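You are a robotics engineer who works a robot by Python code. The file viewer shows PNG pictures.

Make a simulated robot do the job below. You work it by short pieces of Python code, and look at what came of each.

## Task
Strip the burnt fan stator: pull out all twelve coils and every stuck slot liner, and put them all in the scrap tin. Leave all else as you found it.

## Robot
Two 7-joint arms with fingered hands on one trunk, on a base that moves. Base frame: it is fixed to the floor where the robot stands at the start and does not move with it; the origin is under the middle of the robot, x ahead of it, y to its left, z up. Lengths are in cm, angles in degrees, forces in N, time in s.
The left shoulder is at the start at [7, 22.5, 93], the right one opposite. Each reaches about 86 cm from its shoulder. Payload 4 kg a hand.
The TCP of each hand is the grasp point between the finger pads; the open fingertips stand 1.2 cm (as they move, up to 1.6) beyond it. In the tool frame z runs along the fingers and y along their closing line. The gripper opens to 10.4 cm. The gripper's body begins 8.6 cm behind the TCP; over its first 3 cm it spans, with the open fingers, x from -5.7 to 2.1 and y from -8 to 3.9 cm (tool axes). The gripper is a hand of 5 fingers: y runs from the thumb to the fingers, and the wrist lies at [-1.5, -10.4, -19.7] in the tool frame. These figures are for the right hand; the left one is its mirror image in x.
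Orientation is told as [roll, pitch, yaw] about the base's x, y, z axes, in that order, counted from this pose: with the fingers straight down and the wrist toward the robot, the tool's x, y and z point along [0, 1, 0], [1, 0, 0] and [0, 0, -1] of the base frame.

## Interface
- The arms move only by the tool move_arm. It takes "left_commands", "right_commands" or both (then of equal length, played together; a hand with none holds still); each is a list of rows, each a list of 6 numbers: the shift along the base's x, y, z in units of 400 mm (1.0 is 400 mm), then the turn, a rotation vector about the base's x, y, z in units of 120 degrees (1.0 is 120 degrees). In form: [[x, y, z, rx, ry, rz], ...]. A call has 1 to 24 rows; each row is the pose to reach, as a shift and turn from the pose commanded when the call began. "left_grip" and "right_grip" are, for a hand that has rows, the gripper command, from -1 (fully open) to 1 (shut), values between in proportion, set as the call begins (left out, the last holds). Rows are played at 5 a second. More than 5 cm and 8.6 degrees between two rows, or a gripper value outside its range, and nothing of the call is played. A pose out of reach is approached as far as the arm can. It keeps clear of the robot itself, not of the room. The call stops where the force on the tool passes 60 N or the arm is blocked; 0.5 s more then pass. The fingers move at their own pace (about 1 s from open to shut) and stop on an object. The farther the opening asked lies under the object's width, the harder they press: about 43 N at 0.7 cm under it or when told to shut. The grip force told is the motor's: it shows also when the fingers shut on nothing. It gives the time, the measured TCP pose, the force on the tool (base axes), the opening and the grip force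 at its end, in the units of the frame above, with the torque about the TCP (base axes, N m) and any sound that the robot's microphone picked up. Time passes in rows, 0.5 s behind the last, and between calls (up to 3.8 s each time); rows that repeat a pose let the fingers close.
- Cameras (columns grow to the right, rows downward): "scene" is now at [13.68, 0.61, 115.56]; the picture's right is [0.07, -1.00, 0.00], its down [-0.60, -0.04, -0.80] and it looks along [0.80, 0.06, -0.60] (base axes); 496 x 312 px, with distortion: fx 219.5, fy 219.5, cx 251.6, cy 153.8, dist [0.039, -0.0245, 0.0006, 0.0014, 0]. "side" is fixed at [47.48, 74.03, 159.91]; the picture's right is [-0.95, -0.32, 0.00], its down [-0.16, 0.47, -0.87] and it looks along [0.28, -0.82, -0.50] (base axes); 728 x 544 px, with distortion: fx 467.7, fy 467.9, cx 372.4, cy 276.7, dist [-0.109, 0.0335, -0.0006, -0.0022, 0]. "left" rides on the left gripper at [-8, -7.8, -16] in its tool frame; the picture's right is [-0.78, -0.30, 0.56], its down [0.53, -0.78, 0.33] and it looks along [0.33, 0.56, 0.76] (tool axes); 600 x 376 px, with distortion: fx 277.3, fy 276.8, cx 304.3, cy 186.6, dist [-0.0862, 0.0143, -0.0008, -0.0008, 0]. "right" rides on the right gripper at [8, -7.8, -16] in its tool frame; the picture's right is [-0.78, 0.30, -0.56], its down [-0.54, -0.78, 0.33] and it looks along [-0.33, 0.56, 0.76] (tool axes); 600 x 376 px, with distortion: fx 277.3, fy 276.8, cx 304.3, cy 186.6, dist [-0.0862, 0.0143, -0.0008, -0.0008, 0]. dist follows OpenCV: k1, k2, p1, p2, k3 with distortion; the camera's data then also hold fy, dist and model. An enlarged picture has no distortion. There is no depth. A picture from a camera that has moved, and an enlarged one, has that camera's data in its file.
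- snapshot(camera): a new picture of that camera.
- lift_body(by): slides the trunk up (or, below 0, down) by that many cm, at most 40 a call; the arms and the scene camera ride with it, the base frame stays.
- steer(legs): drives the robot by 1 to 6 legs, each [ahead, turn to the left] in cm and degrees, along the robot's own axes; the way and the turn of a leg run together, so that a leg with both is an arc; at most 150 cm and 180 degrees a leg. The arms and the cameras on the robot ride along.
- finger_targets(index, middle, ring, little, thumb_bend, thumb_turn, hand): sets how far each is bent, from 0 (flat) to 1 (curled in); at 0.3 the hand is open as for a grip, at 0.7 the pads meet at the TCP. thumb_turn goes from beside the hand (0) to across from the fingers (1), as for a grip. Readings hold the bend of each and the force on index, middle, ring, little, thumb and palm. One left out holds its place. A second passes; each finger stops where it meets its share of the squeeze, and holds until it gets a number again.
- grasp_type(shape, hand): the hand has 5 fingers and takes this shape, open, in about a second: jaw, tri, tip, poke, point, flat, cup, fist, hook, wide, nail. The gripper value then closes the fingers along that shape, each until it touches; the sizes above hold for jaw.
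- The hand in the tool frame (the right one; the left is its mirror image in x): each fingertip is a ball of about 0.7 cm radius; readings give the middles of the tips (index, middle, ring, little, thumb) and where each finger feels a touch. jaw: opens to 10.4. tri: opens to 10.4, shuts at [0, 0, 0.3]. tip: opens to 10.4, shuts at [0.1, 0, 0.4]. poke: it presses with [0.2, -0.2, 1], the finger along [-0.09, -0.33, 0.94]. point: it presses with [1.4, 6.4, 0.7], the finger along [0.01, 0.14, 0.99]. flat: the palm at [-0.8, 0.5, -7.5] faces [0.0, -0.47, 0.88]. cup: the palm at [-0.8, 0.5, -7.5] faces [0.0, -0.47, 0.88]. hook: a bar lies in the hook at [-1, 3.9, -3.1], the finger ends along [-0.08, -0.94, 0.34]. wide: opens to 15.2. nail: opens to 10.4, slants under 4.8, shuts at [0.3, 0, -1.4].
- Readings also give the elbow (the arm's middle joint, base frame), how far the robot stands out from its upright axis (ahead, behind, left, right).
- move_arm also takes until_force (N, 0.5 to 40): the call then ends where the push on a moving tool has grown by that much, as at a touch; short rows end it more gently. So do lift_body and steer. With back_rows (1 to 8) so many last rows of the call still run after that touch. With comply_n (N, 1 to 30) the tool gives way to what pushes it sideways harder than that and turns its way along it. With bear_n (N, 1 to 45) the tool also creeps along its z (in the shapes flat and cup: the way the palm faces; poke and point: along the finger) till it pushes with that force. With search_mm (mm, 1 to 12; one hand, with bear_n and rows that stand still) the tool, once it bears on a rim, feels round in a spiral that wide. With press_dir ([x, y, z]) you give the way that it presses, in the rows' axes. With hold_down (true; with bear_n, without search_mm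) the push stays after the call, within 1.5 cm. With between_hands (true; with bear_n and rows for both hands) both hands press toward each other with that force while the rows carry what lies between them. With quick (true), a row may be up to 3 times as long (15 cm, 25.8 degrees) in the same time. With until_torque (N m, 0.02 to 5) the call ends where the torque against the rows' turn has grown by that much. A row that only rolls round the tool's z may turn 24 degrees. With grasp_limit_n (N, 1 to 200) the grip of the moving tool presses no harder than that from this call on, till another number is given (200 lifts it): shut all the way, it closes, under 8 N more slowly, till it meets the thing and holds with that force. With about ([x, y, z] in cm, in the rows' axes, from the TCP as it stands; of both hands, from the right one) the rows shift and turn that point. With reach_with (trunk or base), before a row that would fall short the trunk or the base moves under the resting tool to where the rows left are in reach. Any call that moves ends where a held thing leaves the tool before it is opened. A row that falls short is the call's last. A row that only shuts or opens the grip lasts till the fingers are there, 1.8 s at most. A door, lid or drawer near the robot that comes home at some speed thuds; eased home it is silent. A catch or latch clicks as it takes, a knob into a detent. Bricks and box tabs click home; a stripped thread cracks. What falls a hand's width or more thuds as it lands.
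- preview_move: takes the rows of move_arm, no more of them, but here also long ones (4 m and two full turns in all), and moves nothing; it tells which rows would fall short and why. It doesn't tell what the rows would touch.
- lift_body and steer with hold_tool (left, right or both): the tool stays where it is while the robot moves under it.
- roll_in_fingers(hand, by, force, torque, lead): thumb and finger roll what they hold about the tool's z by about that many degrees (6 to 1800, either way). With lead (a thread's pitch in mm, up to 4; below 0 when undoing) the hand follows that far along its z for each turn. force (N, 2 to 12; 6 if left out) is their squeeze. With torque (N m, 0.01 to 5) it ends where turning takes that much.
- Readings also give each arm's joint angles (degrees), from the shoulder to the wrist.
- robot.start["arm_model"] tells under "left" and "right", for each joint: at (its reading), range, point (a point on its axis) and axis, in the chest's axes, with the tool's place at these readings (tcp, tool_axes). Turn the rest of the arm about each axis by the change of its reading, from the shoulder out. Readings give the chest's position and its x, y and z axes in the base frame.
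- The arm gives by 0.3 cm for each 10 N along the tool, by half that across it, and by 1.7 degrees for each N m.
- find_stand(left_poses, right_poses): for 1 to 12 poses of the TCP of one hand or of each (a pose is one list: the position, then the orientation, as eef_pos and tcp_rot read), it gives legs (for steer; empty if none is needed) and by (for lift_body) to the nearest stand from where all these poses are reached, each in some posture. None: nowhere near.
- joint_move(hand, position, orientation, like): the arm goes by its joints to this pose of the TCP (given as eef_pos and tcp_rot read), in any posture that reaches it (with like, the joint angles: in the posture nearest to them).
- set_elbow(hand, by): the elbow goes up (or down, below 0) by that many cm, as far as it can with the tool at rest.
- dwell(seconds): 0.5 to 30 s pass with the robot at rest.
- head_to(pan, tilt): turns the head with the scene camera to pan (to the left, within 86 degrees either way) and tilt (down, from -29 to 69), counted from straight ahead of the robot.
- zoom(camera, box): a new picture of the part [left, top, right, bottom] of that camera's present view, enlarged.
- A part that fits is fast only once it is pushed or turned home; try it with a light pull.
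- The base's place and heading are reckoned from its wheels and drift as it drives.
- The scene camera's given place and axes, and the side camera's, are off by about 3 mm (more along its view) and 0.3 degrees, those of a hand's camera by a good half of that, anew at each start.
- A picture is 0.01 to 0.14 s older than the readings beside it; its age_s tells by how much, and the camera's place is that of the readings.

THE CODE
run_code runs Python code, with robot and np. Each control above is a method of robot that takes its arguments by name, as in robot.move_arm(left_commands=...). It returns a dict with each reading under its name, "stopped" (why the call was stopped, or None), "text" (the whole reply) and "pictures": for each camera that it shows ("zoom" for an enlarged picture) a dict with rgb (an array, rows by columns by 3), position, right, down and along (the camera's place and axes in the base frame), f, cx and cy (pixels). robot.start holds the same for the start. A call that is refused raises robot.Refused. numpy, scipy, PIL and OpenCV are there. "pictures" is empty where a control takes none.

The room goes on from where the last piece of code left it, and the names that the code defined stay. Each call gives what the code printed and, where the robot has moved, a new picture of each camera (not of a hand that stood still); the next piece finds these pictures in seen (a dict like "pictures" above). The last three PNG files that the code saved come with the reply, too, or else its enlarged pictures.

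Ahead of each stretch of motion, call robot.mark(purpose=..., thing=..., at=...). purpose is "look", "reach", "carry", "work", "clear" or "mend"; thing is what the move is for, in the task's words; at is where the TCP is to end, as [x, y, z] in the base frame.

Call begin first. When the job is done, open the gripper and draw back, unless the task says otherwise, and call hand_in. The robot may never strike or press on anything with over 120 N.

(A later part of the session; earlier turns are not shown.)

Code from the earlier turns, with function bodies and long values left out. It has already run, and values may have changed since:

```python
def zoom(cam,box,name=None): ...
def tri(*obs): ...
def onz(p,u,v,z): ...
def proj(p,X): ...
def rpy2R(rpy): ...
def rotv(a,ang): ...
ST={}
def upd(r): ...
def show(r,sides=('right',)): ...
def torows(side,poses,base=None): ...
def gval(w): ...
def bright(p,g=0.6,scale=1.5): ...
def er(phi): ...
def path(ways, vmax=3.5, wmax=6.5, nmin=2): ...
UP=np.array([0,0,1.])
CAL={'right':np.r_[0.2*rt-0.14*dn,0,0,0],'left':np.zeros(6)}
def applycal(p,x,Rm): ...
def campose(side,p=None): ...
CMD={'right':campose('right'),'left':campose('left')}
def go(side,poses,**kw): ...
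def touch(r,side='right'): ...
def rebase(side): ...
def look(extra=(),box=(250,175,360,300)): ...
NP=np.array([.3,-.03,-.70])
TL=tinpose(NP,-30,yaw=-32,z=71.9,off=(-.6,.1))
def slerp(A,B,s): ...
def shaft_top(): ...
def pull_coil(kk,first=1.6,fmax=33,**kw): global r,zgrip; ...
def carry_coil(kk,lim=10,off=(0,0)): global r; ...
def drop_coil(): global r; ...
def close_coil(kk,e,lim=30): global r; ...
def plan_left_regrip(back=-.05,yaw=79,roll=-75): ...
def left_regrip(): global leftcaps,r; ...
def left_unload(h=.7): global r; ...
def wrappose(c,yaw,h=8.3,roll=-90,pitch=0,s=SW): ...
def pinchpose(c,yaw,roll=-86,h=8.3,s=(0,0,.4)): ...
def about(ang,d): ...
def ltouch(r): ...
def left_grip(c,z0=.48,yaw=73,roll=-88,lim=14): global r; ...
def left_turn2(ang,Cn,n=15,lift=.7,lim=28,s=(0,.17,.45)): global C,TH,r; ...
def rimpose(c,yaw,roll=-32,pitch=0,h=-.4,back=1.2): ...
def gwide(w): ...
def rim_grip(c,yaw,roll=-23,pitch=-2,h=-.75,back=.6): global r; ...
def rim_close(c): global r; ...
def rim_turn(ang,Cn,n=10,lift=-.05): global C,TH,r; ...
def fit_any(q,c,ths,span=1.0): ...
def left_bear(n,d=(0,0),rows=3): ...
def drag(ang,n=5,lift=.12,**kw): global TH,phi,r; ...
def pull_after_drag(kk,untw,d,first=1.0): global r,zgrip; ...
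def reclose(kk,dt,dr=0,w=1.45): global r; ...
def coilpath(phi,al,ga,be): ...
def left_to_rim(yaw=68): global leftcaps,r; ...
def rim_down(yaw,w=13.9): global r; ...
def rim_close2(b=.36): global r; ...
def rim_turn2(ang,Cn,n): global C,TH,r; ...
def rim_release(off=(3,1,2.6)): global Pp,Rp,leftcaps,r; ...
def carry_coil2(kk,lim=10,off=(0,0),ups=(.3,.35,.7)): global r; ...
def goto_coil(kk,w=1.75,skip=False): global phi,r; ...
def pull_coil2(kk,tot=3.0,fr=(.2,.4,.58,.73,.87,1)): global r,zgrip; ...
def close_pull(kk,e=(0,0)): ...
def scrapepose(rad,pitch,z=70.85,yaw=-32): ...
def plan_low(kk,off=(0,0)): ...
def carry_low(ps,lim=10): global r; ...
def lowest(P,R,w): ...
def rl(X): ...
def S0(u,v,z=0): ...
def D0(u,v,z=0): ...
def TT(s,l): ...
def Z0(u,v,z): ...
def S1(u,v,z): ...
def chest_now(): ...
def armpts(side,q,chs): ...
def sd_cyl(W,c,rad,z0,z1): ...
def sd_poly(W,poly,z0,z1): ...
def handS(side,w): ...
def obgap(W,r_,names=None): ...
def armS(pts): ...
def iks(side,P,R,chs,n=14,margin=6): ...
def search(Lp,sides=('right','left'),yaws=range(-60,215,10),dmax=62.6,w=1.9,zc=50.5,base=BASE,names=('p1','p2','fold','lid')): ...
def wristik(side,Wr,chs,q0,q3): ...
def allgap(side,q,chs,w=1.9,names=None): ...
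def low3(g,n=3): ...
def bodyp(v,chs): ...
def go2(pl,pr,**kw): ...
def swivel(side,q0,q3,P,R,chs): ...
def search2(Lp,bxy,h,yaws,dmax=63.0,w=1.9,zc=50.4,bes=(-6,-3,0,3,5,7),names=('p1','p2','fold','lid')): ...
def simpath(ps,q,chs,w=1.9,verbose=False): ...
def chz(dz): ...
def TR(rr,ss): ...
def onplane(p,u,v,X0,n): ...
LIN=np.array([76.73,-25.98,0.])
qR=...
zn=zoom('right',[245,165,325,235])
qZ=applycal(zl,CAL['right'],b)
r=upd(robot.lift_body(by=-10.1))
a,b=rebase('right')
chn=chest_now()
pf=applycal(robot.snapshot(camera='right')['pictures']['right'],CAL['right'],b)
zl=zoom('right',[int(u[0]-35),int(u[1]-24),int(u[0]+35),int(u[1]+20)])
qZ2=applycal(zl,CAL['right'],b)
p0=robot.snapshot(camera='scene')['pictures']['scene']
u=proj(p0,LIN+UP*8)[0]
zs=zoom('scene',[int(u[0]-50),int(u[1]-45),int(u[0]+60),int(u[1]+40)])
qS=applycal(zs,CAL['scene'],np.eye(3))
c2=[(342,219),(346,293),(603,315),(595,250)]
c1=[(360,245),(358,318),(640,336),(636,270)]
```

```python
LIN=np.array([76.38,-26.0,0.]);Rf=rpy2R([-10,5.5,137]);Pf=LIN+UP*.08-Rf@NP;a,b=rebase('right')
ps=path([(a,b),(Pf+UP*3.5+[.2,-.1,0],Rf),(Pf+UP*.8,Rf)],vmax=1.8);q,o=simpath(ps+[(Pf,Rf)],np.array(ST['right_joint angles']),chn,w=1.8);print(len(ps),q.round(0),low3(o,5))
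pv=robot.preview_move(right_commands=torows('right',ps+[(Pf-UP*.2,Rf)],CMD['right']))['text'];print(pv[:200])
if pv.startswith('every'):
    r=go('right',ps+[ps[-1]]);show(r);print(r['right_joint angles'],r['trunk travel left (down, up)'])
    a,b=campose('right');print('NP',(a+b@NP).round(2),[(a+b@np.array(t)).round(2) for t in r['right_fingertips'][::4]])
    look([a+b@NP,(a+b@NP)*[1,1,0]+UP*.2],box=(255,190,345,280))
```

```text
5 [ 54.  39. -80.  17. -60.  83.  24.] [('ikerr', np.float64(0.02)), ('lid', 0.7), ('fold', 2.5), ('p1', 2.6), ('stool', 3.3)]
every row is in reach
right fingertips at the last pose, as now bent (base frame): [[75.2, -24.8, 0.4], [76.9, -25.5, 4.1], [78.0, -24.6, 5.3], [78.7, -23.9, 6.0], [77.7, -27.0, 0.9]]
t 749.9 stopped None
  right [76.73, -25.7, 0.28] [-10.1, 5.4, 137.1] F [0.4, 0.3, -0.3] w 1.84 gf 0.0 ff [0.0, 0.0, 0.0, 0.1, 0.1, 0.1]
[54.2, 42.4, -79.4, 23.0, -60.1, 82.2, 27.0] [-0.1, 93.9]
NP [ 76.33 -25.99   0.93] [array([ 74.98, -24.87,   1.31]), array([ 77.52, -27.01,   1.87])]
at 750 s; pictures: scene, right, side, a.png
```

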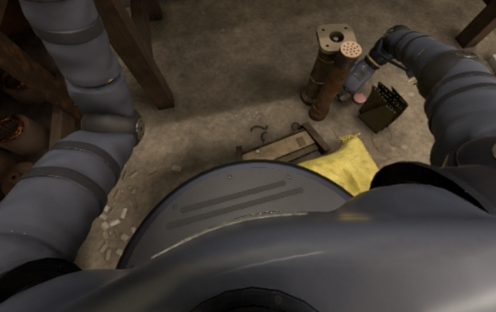

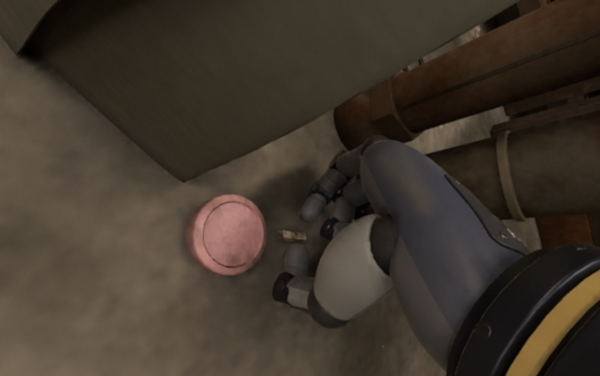

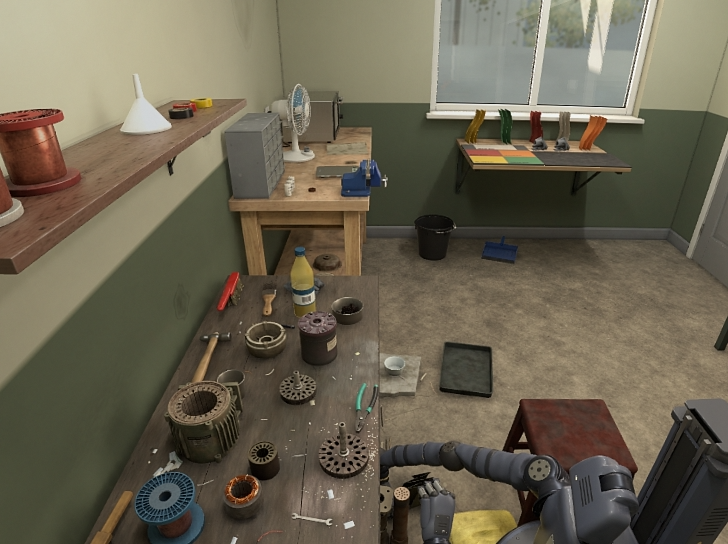

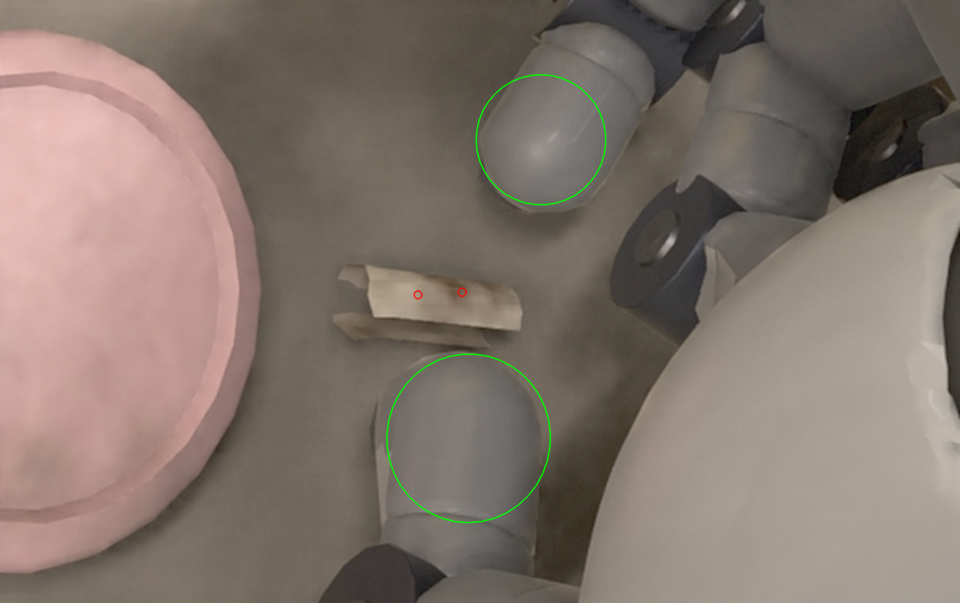

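```python
a,b=rebase('right');d=np.array([.08,.03,0])
r=go('right',[(a+d-UP*s,b) for s in (.25,.5,.62,.62)],grip=gval(1.55),bear_n=3,press_dir=[0,0,-1]);show(r);print(touch(r),r['right_fingertips'][::4],r['right_joint angles'])
a,b=rebase('right');print('NP',(a+b@NP).round(2));look([a+b@NP],box=(255,190,345,280))
```

```text
t 751.0 stopped None
  right [76.94, -25.79, -0.36] [-10.1, 5.4, 137.1] F [-1.5, -1.1, 3.7] w 1.63 gf 0.1 ff [4.4, 0.1, 0.1, 0.1, 0.0, 0.1]
['right_touch: [[0.58, 1.77, -0.83], -, -, -, -]'] [[0.44, 1.45, -1.45], [0.31, -1.6, -1.49]] [54.5, 37.9, -79.3, 14.0, -60.1, 84.2, 22.8]
NP [ 76.32 -26.05   0.16]
at 751 s; pictures: scene, right, side, a.png
```

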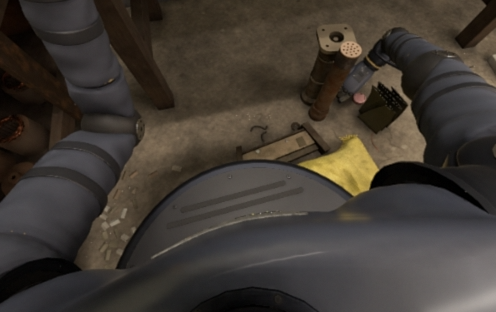

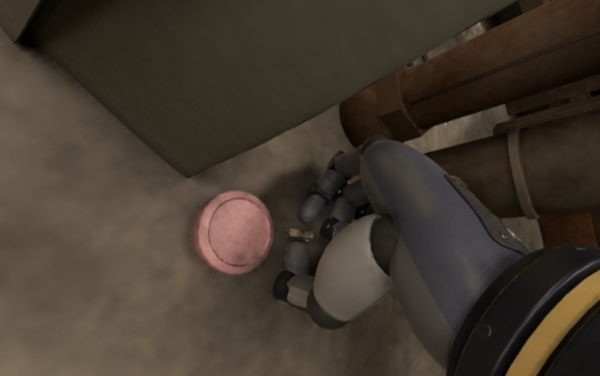

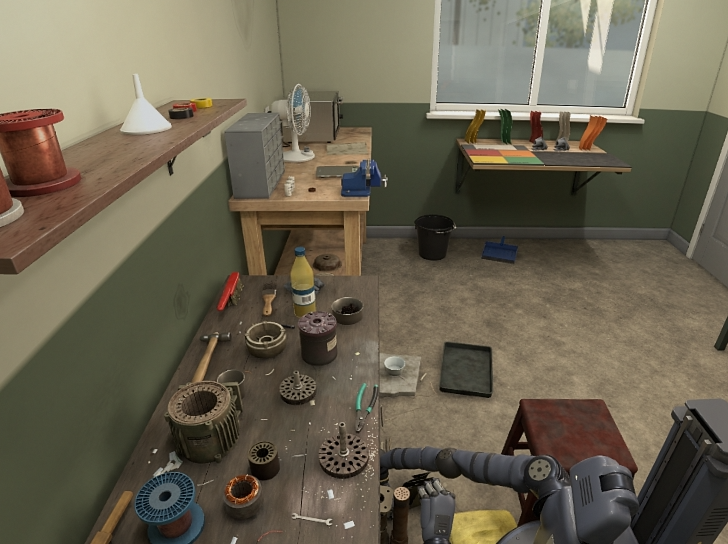

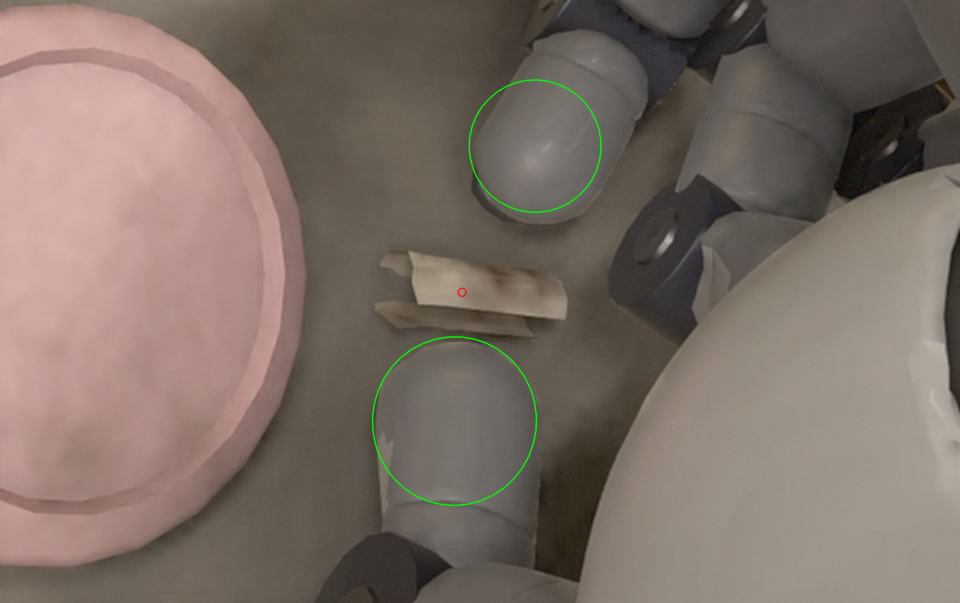

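```python
a,b=CMD['right']
r=go('right',[(a,b)]*6,grip=1,grasp_limit_n=5,bear_n=3,press_dir=[0,0,-1]);show(r);print(touch(r),r['right_fingertips'][::4],r['right_joint angles'])
a,b=rebase('right');print('NP',(a+b@NP).round(2));look([a+b@NP],box=(255,190,345,280))
```

```text
t 754.1 stopped None
  right [76.99, -25.78, -0.31] [-10.0, 5.5, 137.1] F [-0.2, 0.1, 4.3] w 0.1 gf 5.0 ff [4.1, 0.0, 0.1, 0.0, 5.6, 0.0]
['left_mean force: [0.07, -0.14, 0.15]', 'right_mean force: [-1.02, 0.18, 3.36]', 'right_touch: [[0.06, 0.03, -0.8], -, -, -, [0.32, -0.44, -1.04]]'] [[0.46, 0.5, -1.42], [0.16, -0.92, -1.59]] [54.4, 38.7, -79.3, 15.7, -60.2, 83.6, 23.6]
NP [ 76.52 -26.16   0.16]
at 754 s; pictures: scene, right, side, a.png
```

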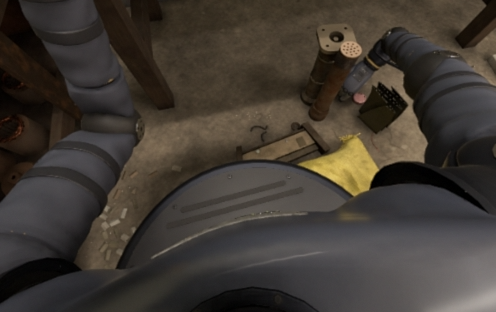

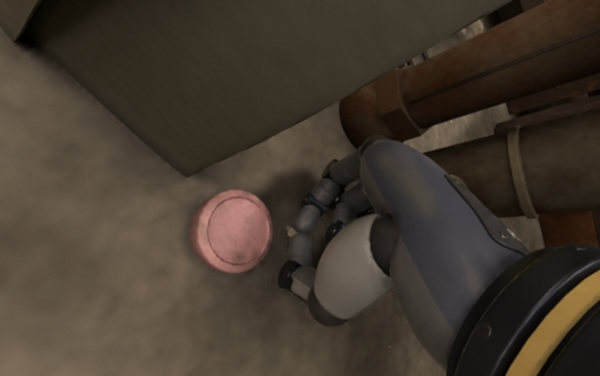

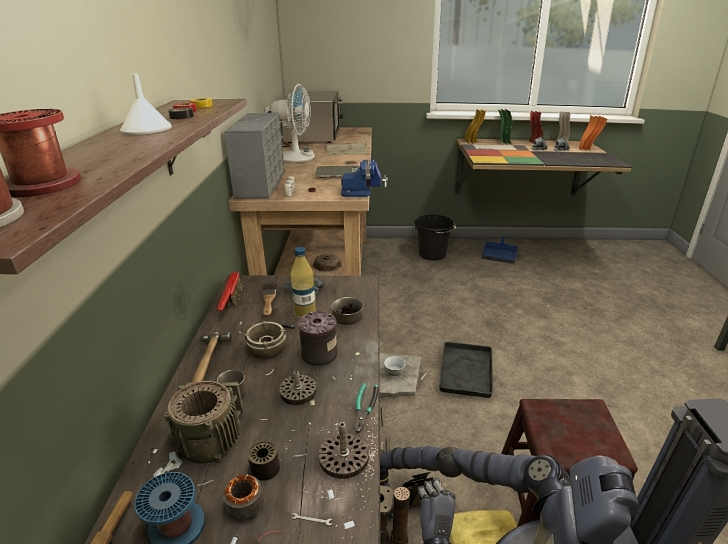

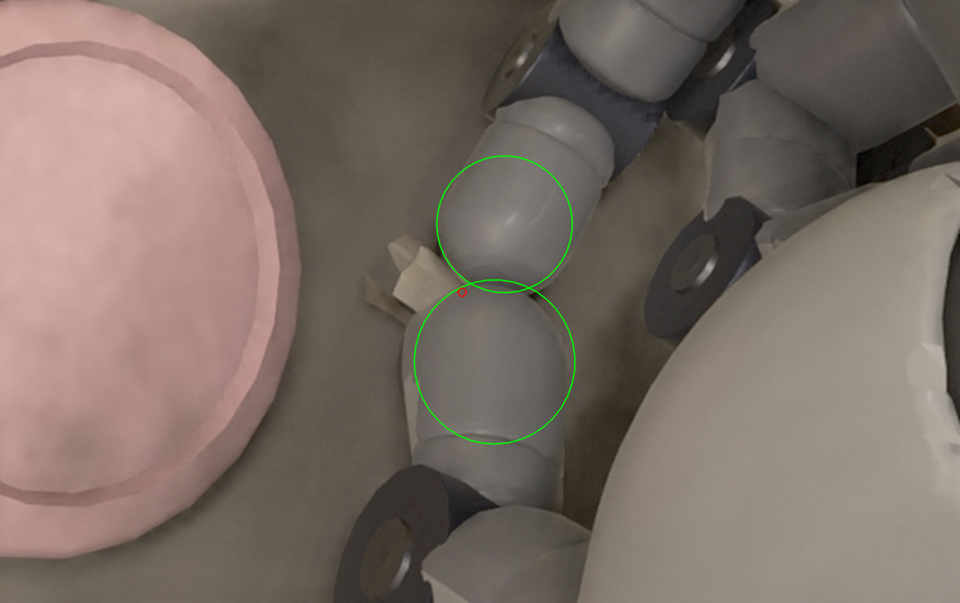

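```python
a,b=CMD['right']
robot.mark(purpose='carry',thing='slot liner',at=list(TL[0]))
r=go('right',[(a+UP*s,b) for s in (.4,1.1,1.9,2.7)],grip=1,grasp_limit_n=5);show(r);print(touch(r),r['right_fingertips'][::4])
look(box=(255,190,345,280))
p0=robot.snapshot(camera='scene')['pictures']['scene'];u=proj(p0,LIN+UP*2.5)[0]
bright(zoom('scene',[int(u[0]-14),int(u[1]-10),int(u[0]+14),int(u[1]+10)]),g=.5,scale=1.6).save('b.png')
```

```text
t 755.2 stopped stopped in row 4 (right hand): the held thing left the tool; the commanded pose is now the measured one
  right [77.0, -25.7, 0.38] [-10.1, 5.4, 137.1] F [1.1, -0.4, 0.2] w 0.01 gf 4.0 ff [0.1, 0.0, 0.0, 0.0, 0.1, 0.0]
[] [[0.43, 0.33, -1.44], [0.18, -0.81, -1.56]]
at 755 s; pictures: scene, right, side, a.png, b.png
```

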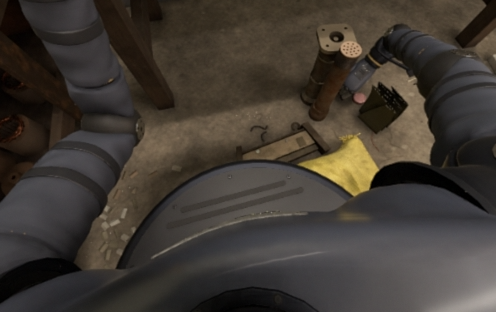

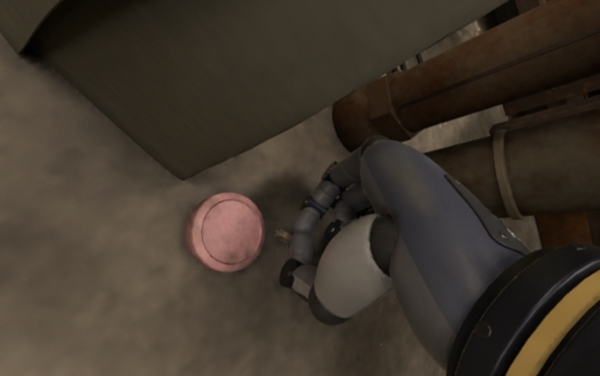

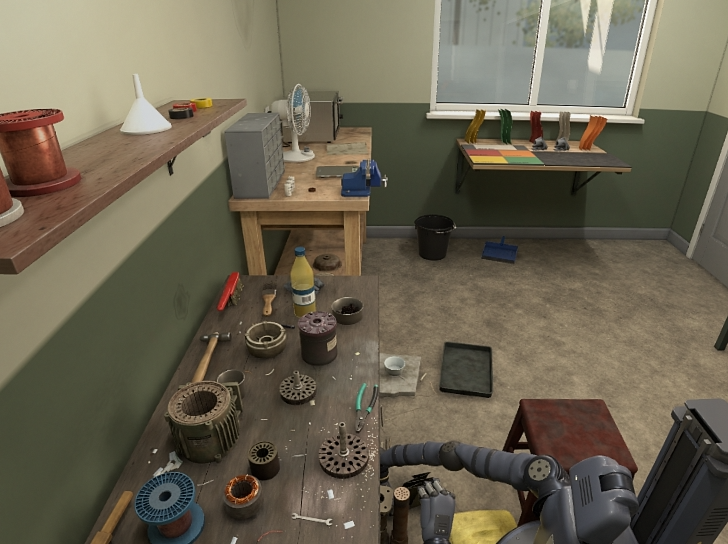

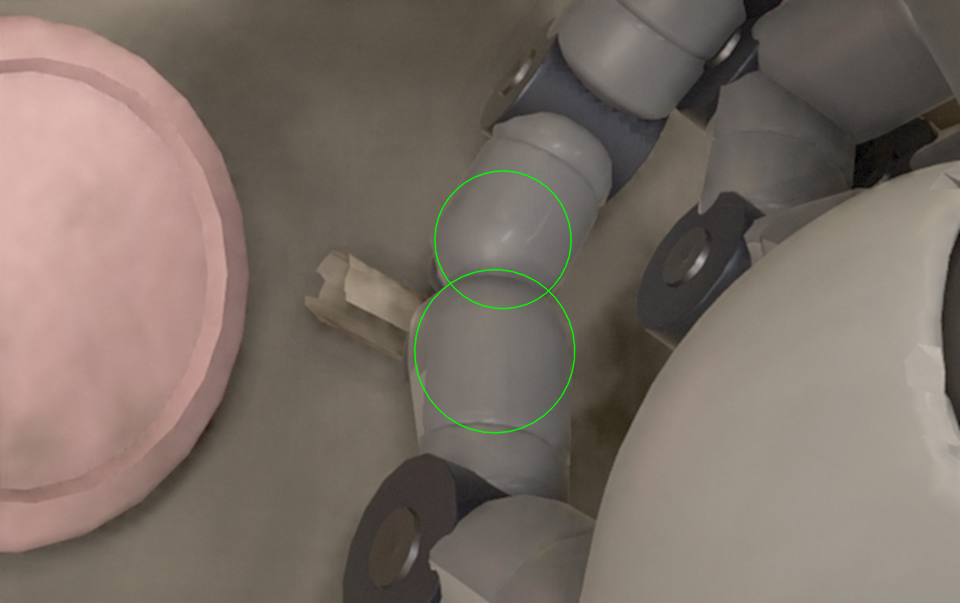

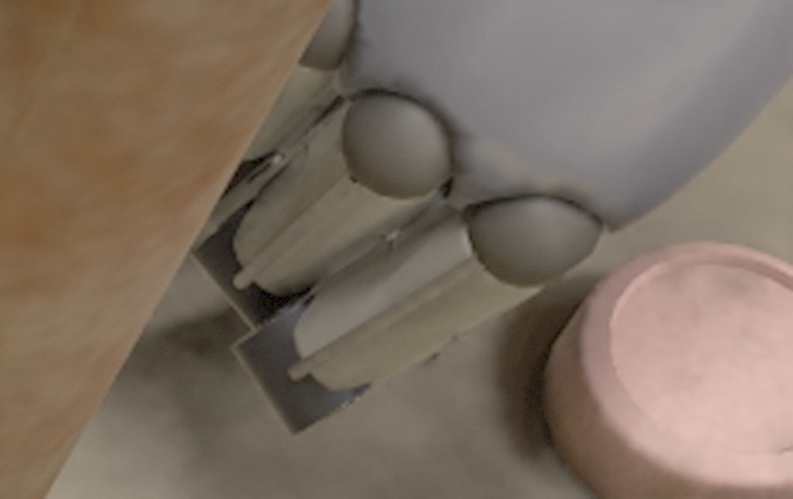

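```python
a,b=campose('right');zl=zoom('right',[262,212,312,256]);qZ=applycal(zl,CAL['right'],b);bright(zl,g=.55,scale=1.6).save('b.png')
chn=chest_now();q=np.array(ST['right_joint angles']);pts,P_,R_=armpts('right',q,chn);print('model vs cam',(P_-a).round(2),'dist',np.linalg.norm(pts[5]-pts[1]).round(2),q)
sh=np.r_[chn[0]]+rotv([0,0,1],np.radians(chn[1]))@np.array([7,-22.5,0]);print('d at touch',np.linalg.norm(np.array([76.38,-26,.16])-Rf@NP+Rf@np.array([-1.5,-10.4,-19.7])-sh).round(2))
for d in ((0,0),(-1,0),(-1,.7),(-1.5,.5),(-2,1),(-2,1.5),(-1,1.5),(0,1.5),(0,2.5),(1,2),(-2.5,2)):
    o=search2(np.array([76.5+d[0],-26.15+d[1],0]),chn[0][:2],chn[1],range(115,160,5),dmax=63.85,zc=chn[0][2],w=1.3,bes=(-1,1))
    print(d,o[:2])
```

```text
model vs cam [0.12 0.06 0.14] dist 63.53 [ 54.5  42.4 -79.3  22.8 -60.4  82.4  27. ]
d at touch 63.87
(0, 0) [(0.84, 130, 1, -20, 63.8, 0.1, {'p2': 4.6, 'p1': 3.9, 'fold': 1.5, 'lid': -0.0}), (0.7, 125, 1, -16, 63.6, 0.12, {'p2': 4.4, 'p1': 3.7, 'fold': 2.1, 'lid': -0.2})]
(-1, 0) [(0.32, 120, 1, -8, 63.4, 0.14, {'p2': 3.8, 'p1': 3.3, 'fold': 1.9, 'lid': -0.7}), (0.3, 130, 1, -16, 63.4, 0.12, {'p2': 4.1, 'p1': 3.6, 'fold': 1.2, 'lid': -0.6})]
(-1, 0.7) [(1.0, 135, 1, -16, 63.8, 0.12, {'p2': 3.6, 'p1': 3.0, 'fold': 1.5, 'lid': 0.1}), (0.86, 130, 1, -12, 63.7, 0.13, {'p2': 3.4, 'p1': 2.7, 'fold': 2.2, 'lid': -0.1})]
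(-1.5, 0.5) [(0.76, 135, 1, -12, 63.8, 0.13, {'p2': 3.5, 'p1': 2.8, 'fold': 1.5, 'lid': -0.2}), (0.48, 120, 1, -4, 63.6, 0.15, {'p2': 3.1, 'p1': 2.5, 'fold': 1.4, 'lid': -0.6})]
(-2, 1) [(1.06, 140, 1, -12, 63.8, 0.13, {'p2': 3.2, 'p1': 2.5, 'fold': 1.3, 'lid': 0.2}), (1.02, 135, 1, -8, 63.8, 0.14, {'p2': 2.8, 'p1': 2.1, 'fold': 2.0, 'lid': -0.0})]
(-2, 1.5) [(1.42, 135, 1, -8, 63.6, 0.14, {'p2': 2.4, 'p1': 1.6, 'fold': 2.4, 'lid': 0.4}), (1.36, 140, 1, -12, 63.6, 0.13, {'p2': 2.7, 'p1': 2.1, 'fold': 1.6, 'lid': 0.6})]
(-1, 1.5) [(1.6, 135, 1, -16, 63.6, 0.12, {'p2': 2.9, 'p1': 2.3, 'fold': 2.0, 'lid': 0.7}), (1.46, 130, 1, -12, 63.5, 0.13, {'p2': 2.7, 'p1': 1.9, 'fold': 2.7, 'lid': 0.5})]
(0, 1.5) [(1.9, 130, 1, -16, 63.8, 0.12, {'p2': 3.3, 'p1': 2.2, 'fold': 2.8, 'lid': 1.0}), (1.76, 125, 1, -12, 63.7, 0.13, {'p2': 3.2, 'p1': 2.0, 'fold': 2.4, 'lid': 0.8})]
(0, 2.5) [(1.72, 130, -1, -24, 63.4, 0.08, {'p2': 2.6, 'p1': 2.1, 'fold': 2.2, 'lid': 1.3}), (1.48, 135, 1, -24, 63.5, 0.08, {'p2': 2.7, 'p1': 1.9, 'fold': 2.2, 'lid': 1.7})]
(1, 2) [(1.88, 130, 1, -24, 63.7, 0.08, {'p2': 3.5, 'p1': 2.3, 'fold': 2.7, 'lid': 1.7}), (1.62, 125, -1, -24, 63.5, 0.08, {'p2': 3.5, 'p1': 2.0, 'fold': 2.2, 'lid': 1.3})]
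(-2.5, 2) [(1.6, 135, -1, -12, 63.3, 0.14, {'p2': 1.9, 'p1': 1.8, 'fold': 1.8, 'lid': 0.6}), (1.5, 140, -1, -12, 63.8, 0.14, {'p2': 2.2, 'p1': 1.7, 'fold': 1.7, 'lid': 0.8})]
at 755 s; pictures: b.png
```

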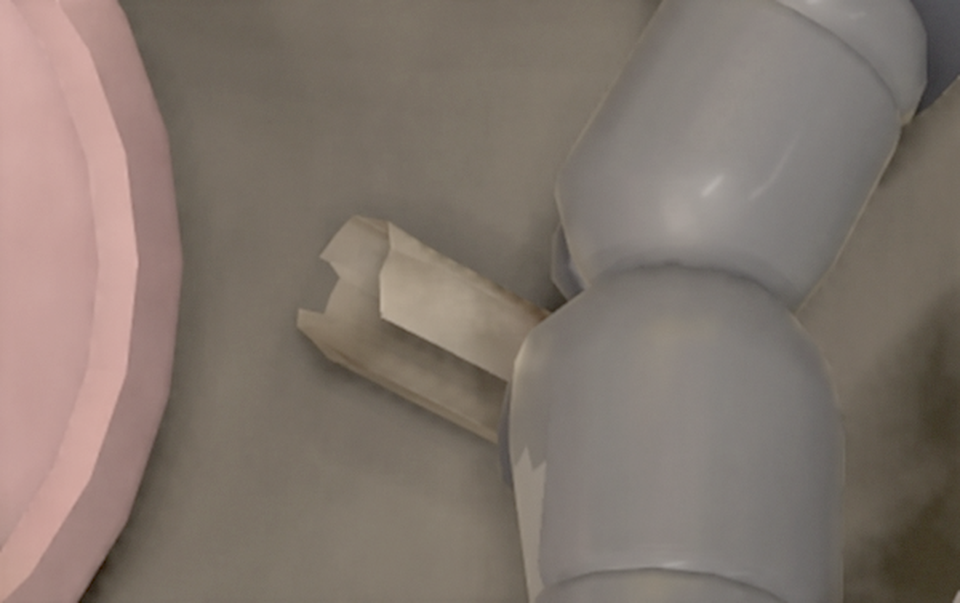

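```python
e0=onz(qZ,345/1.6,272/1.6,.27);d1=onz(qZ,385/1.6,316/1.6,.5);d2=onz(qZ,510/1.6,382/1.6,.5);ax=(d2-d1)/np.linalg.norm(d2-d1);print(e0.round(2),ax.round(2),np.degrees(np.arctan2(ax[1],ax[0])).round(1))
L2=e0+ax*.97;L2[2]=0;print('liner',L2.round(2),'NP now',(a+b@NP).round(2))
S,r_=handS('right',1.2)
for push in (1.6,2.0,2.4):
    L3=L2+np.array([np.cos(np.radians(130)),np.sin(np.radians(130)),0])*push
    for yaw,be,ga in ((135,0,-14),(135,-1,-16),(132,-1,-14),(132,-2,-16),(130,-2,-12)):
        R=rpy2R([ga,be,yaw]);P=L3+UP*.03-R@NP
        print(push,yaw,be,ga,np.linalg.norm(P+R@np.array([-1.5,-10.4,-19.7])-sh).round(2),obgap(P+S@R.T,r_,('p1','p2','fold','lid')))
```

```text
[ 76.01 -27.12   0.27] [0.59 0.81 0.  ] 53.9
liner [ 76.58 -26.34   0.  ] NP now [ 76.41 -26.09   1.07]
1.6 135 0 -14 64.29 {'p2': 3.4, 'p1': 2.7, 'fold': 2.1, 'lid': 0.4}
1.6 135 -1 -16 64.44 {'p2': 3.5, 'p1': 2.8, 'fold': 1.8, 'lid': 0.3}
1.6 132 -1 -14 64.29 {'p2': 3.3, 'p1': 2.7, 'fold': 2.2, 'lid': 0.2}
1.6 132 -2 -16 64.42 {'p2': 3.4, 'p1': 2.9, 'fold': 1.9, 'lid': 0.1}
1.6 130 -2 -12 64.65 {'p2': 3.3, 'p1': 2.7, 'fold': 2.5, 'lid': 0.1}
2.0 135 0 -14 63.99 {'p2': 3.0, 'p1': 2.4, 'fold': 2.0, 'lid': 0.5}
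2.0 135 -1 -16 64.14 {'p2': 3.1, 'p1': 2.6, 'fold': 1.8, 'lid': 0.4}
2.0 132 -1 -14 64.0 {'p2': 2.9, 'p1': 2.4, 'fold': 2.1, 'lid': 0.3}
2.0 132 -2 -16 64.12 {'p2': 3.0, 'p1': 2.7, 'fold': 1.8, 'lid': 0.2}
2.0 130 -2 -12 64.35 {'p2': 2.9, 'p1': 2.3, 'fold': 2.5, 'lid': 0.2}
2.4 135 0 -14 63.7 {'p2': 2.6, 'p1': 2.1, 'fold': 2.1, 'lid': 0.6}
2.4 135 -1 -16 63.84 {'p2': 2.7, 'p1': 2.3, 'fold': 1.8, 'lid': 0.5}
2.4 132 -1 -14 63.7 {'p2': 2.5, 'p1': 2.2, 'fold': 2.1, 'lid': 0.4}
2.4 132 -2 -16 63.82 {'p2': 2.6, 'p1': 2.4, 'fold': 1.8, 'lid': 0.3}
2.4 130 -2 -12 64.05 {'p2': 2.5, 'p1': 2.1, 'fold': 2.4, 'lid': 0.3}
at 755 s; pictures: none, as the robot has not moved
```

```python
a,b=rebase('right');N0=np.array([76.38,-26.12,0.]);L3=L2+np.array([np.cos(np.radians(130)),np.sin(np.radians(130)),0])*2.4;R3=rpy2R([-15,-1,134])
R2_=rpy2R([-11,5,136.5]);P2_=N0+UP*.2-R2_@NP
robot.mark(purpose='mend',thing='slot liner',at=list(L3-R3@NP))
psl=[]
for s in (.15,.35,.55,.75,.9,1,1):
    R=slerp(R2_,R3,s);psl.append((N0+(L3-N0)*s+UP*(.16-.06*s)-R@NP,R))
print([np.linalg.norm(p_+t_@np.array([-1.5,-10.4,-19.7])-sh).round(2) for p_,t_ in psl],[min(obgap(p_+S@t_.T,r_,('p1','p2','fold')).values()) for p_,t_ in psl])
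pv=robot.preview_move(right_commands=torows('right',[(P2_,R2_)]+psl,CMD['right']))['text'];print(pv[:200])
if pv.startswith('every'):
    r=go('right',[(a,b),(a,b),(a*.7+P2_*.3,b),(a*.3+P2_*.7,R2_),(P2_,R2_)],grip=gval(1.5),grasp_limit_n=15);show(r);print(touch(r),r['right_fingertips'][::4])
    a,b=campose('right');print('NP',(a+b@NP).round(2));look([a+b@NP],box=(255,190,345,280))
```

```text
[np.float64(63.9), np.float64(63.87), np.float64(63.84), np.float64(63.82), np.float64(63.8), np.float64(63.79), np.float64(63.79)] [2.3, 2.2, 2.1, 2.0, 2.0, 1.9, 1.9]
every row is in reach
right fingertips at the last pose, as now bent (base frame): [[74.8, -24.4, 0.8], [75.4, -24.8, 5.0], [76.6, -23.9, 6.2], [77.4, -23.3, 7.0], [75.7, -25.1, 1.0]]
t 757.2 stopped None
  right [76.92, -25.8, -0.29] [-11.0, 5.0, 136.6] F [-1.0, 1.0, 1.1] w 1.49 gf 0.1 ff [1.4, 0.0, 0.1, 0.0, 0.0, 0.0]
['right_touch: [[0.62, 1.93, -0.7], -, -, -, -]'] [[0.31, 1.46, -1.31], [0.16, -1.48, -1.47]]
NP [ 76.43 -26.09   0.19]
at 757 s; pictures: scene, right, side, a.png
```

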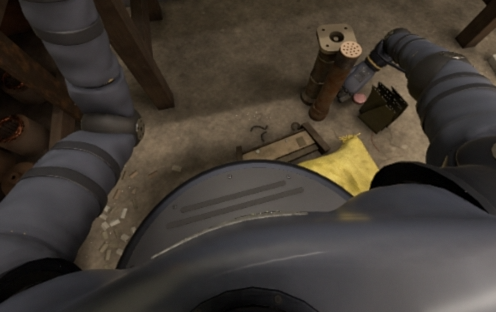

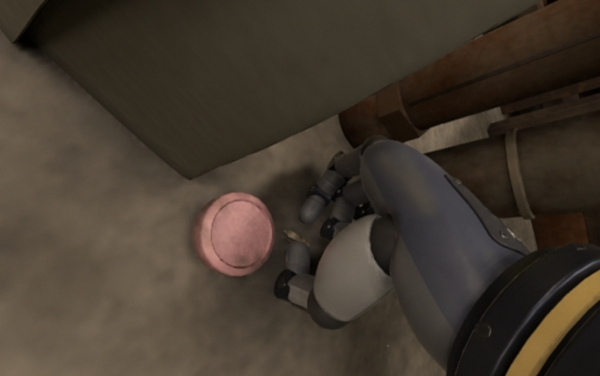

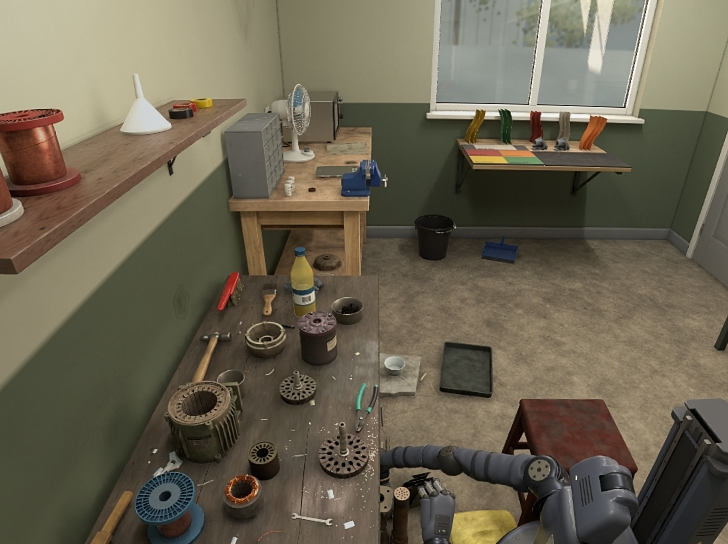

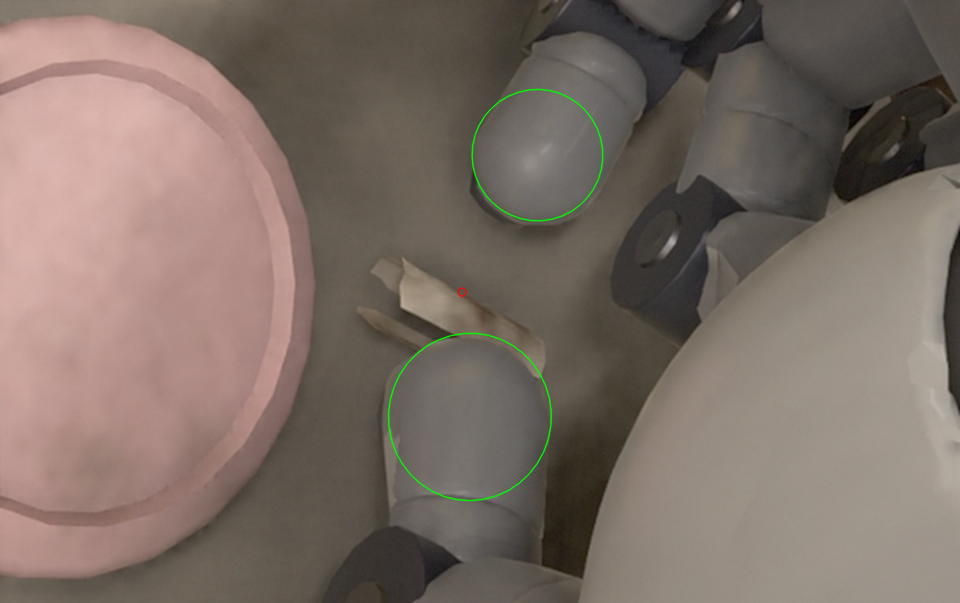

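```python
r=go('right',psl,grip=gval(1.1),bear_n=2,press_dir=[0,0,-1]);show(r);print(touch(r),r['right_fingertips'][::4],r['right_joint angles'])
a,b=rebase('right');print('NP',(a+b@NP).round(2),[(a+b@np.array(t)).round(2) for t in r['right_fingertips'][::4]]);look([a+b@NP],box=(255,190,345,280))
```

```text
t 759.1 stopped None
  right [75.6, -24.16, 0.09] [-15.0, -0.7, 134.0] F [-1.1, -2.2, 5.7] w 1.29 gf 0.0 ff [0.0, 0.0, 0.1, 0.0, 5.3, 0.0]
['right_touch: [-, -, -, -, [0.79, -1.23, -0.74]]'] [[0.29, 1.24, -1.34], [0.25, -1.47, -1.5]] [50.8, 43.4, -74.8, 23.2, -54.8, 83.8, 24.9]
NP [ 75.1  -24.56   0.68] [array([ 74.11, -23.76,   1.31]), array([ 75.99, -25.71,   1.45])]
at 759 s; pictures: scene, right, side, a.png
```

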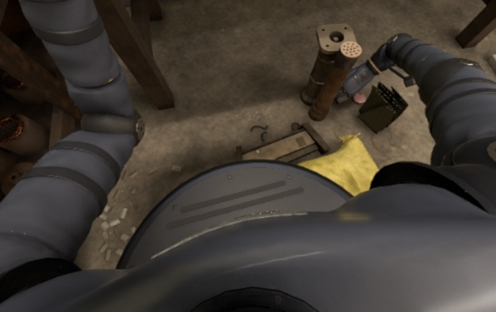

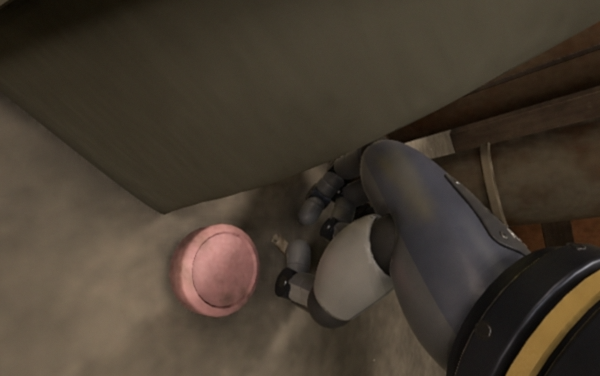

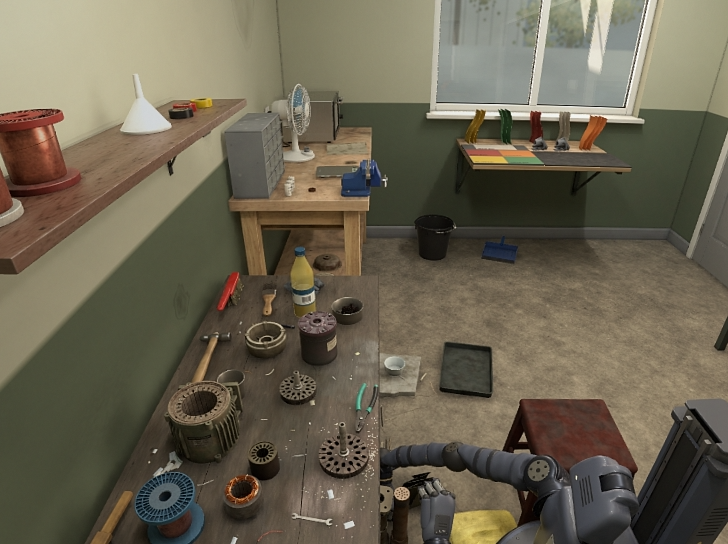

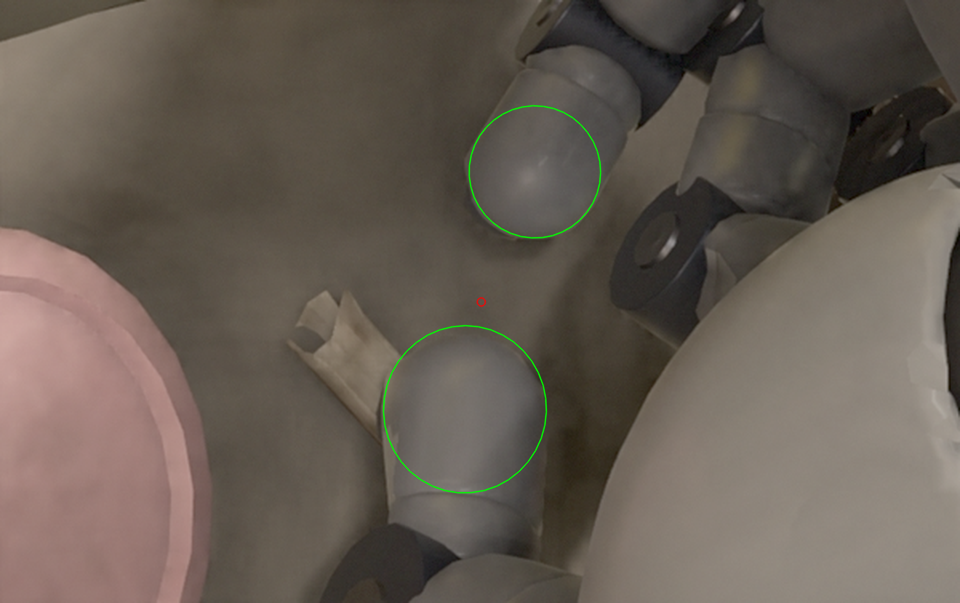

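```python
zl=zoom('right',[262,222,312,266]);qZ=applycal(zl,CAL['right'],b);bright(zl,g=.5,scale=1.6).save('b.png')
print('touch',(a+b@np.array([.79,-1.23,-.74])).round(2))
q0_=applycal(zoom('right',[255,190,345,280]),CAL['right'],b)
e0=onz(q0_,318/1.6,322/1.6,.27);d1=onz(q0_,349/1.6,293/1.6,.5);d2=onz(q0_,400/1.6,357/1.6,.5);d3=onz(q0_,288/1.6,343/1.6,.1);d4=onz(q0_,381/1.6,440/1.6,.1)
for u_,v_ in ((d1,d2),(d3,d4)):
    ax=(v_-u_)/np.linalg.norm(v_-u_);print(np.degrees(np.arctan2(ax[1],ax[0])).round(1))
L2=e0+ax*.97;L2[2]=0;print(e0.round(2),L2.round(2))
for o in search2(L2,chn[0][:2],chn[1],range(110,145,5),dmax=63.9,zc=chn[0][2],w=1.3,bes=(-2,0,1.5)): print(o)
```

```text
touch [ 75.58 -25.76   0.58]
31.0
35.3
[ 74.75 -26.36   0.27] [ 75.54 -25.8    0.  ]
(0.79, 135, 1.5, -16, 63.8, 0.11, {'p2': 4.0, 'p1': 3.2, 'fold': 1.4, 'lid': -0.1})
(0.65, 130, 1.5, -12, 63.6, 0.12, {'p2': 3.7, 'p1': 3.0, 'fold': 2.0, 'lid': -0.3})
(0.61, 125, 1.5, -8, 63.7, 0.13, {'p2': 3.5, 'p1': 2.7, 'fold': 2.5, 'lid': -0.4})
(0.47, 115, 1.5, -4, 63.5, 0.14, {'p2': 3.5, 'p1': 2.6, 'fold': 0.9, 'lid': -0.6})
(0.41, 120, 1.5, -8, 63.2, 0.13, {'p2': 3.5, 'p1': 2.9, 'fold': 1.6, 'lid': -0.6})
(0.33, 110, 1.5, 0, 63.9, 0.14, {'p2': 3.7, 'p1': 2.2, 'fold': 0.4, 'lid': -0.7})
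(-0.23, 140, 1.5, -24, 63.9, 0.07, {'p2': 4.4, 'p1': 3.9, 'fold': 0.2, 'lid': -0.0})
at 759 s; pictures: b.png
```

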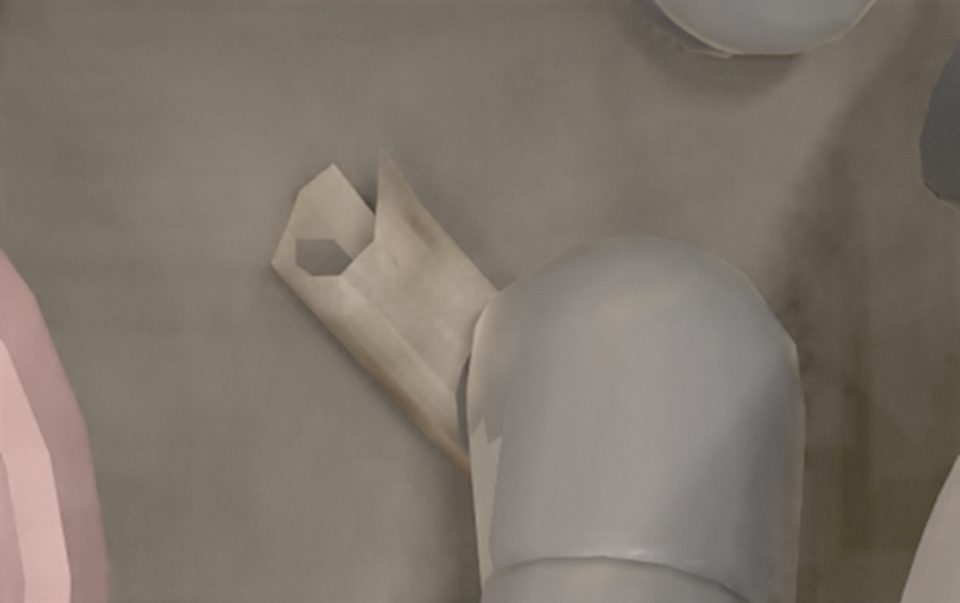

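```python
a,b=rebase('right');R3=rpy2R([-14,1.2,134]);N3=L2+np.array([-.05,.05,0]);P3=N3+UP*.12-R3@NP
print(np.linalg.norm(P3+R3@np.array([-1.5,-10.4,-19.7])-sh).round(2),obgap(P3+S@R3.T,r_,('p1','p2','fold','lid')))
ps=[(a+UP*.35,b),(a*.6+P3*.4+UP*.65,slerp(b,R3,.5)),(P3+UP*.7,R3),(P3+UP*.35,R3)]
pv=robot.preview_move(right_commands=torows('right',ps+[(P3-UP*.1,R3)],CMD['right']))['text'];print(pv[:200])
if pv.startswith('every'):
    robot.mark(purpose='mend',thing='slot liner',at=list(P3))
    r=go('right',ps+[ps[-1]],grip=gval(1.55));show(r);print(touch(r),r['right_fingertips'][::4])
    a,b=campose('right');print('NP',(a+b@NP).round(2));look([a+b@NP,(a+b@NP)*[1,1,0]+UP*.25],box=(255,190,345,280))
```

```text
63.85 {'p2': 3.8, 'p1': 3.1, 'fold': 1.6, 'lid': -0.1}
every row is in reach
right fingertips at the last pose, as now bent (base frame): [[74.7, -24.8, 0.6], [76.1, -25.8, 4.2], [77.3, -25.0, 5.4], [78.0, -24.5, 6.4], [76.6, -26.7, 1.0]]
t 760.6 stopped None
  right [76.02, -25.32, 0.09] [-14.0, 0.6, 134.0] F [-0.2, 0.5, 0.6] w 1.59 gf 0.0 ff [0.0, 0.0, 0.1, 0.0, 0.0, 0.0]
[] [[0.33, 1.48, -1.26], [0.19, -1.59, -1.47]]
NP [ 75.6  -25.62   0.57]
at 761 s; pictures: scene, right, side, a.png
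```

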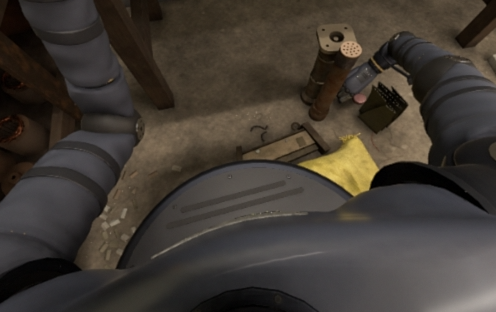

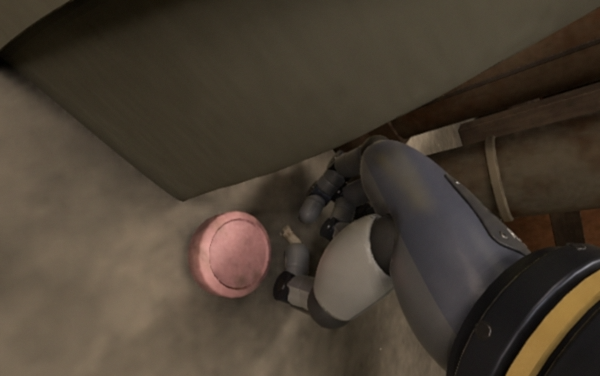

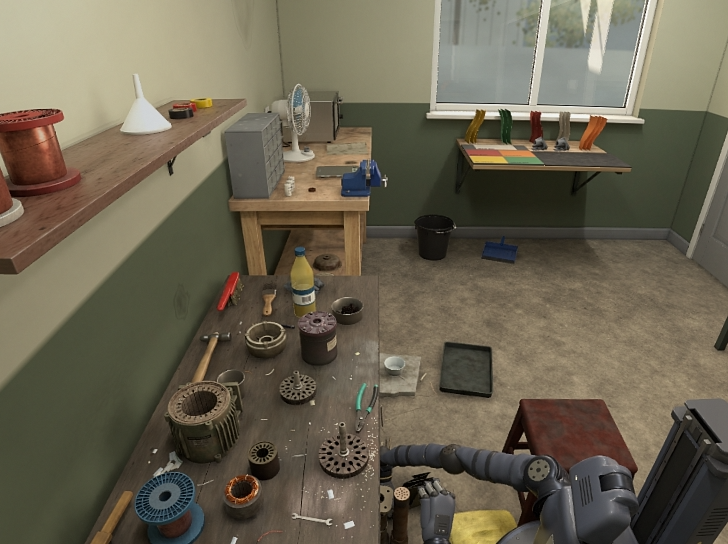

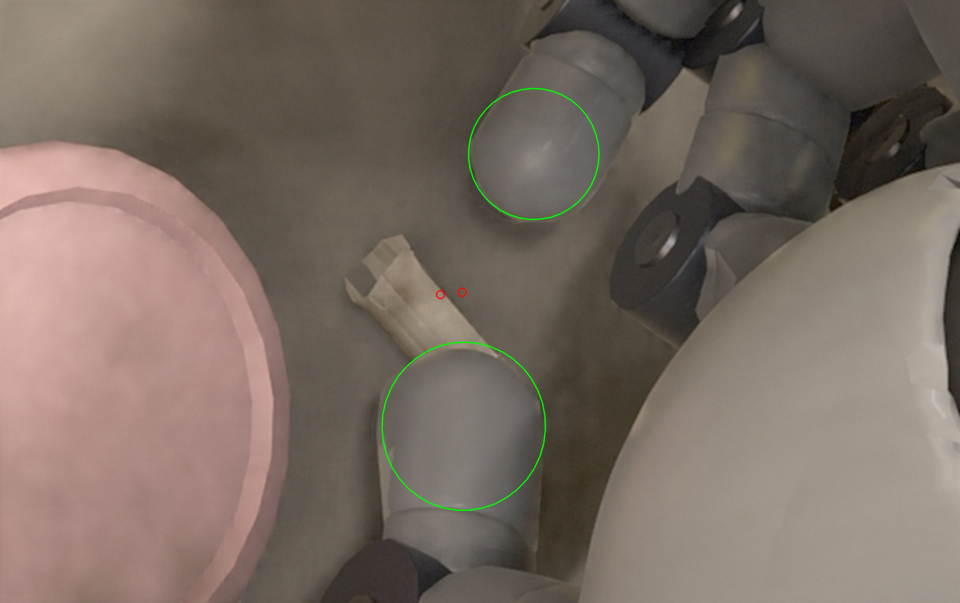

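```python
q0_=applycal(zoom('right',[255,190,345,280]),CAL['right'],b)
e0=onz(q0_,378/1.6,270/1.6,.27);d1=onz(q0_,414/1.6,253/1.6,.45);d2=onz(q0_,497/1.6,352/1.6,.45);ax=(d2-d1)/np.linalg.norm(d2-d1)
L2=e0+ax*.97;print(np.degrees(np.arctan2(ax[1],ax[0])).round(1),L2.round(2),'in tool',(b.T@(L2-a)).round(2),'rel NP',((L2-a-b@NP)@er(134)).round(2),((L2-a-b@NP)@er(224)).round(2))
```

```text
33.0 [ 75.96 -25.86   0.27] in tool [ 0.29 -0.45 -0.39] rel NP -0.43 -0.09
at 761 s; pictures: 2808_zoom.png
```

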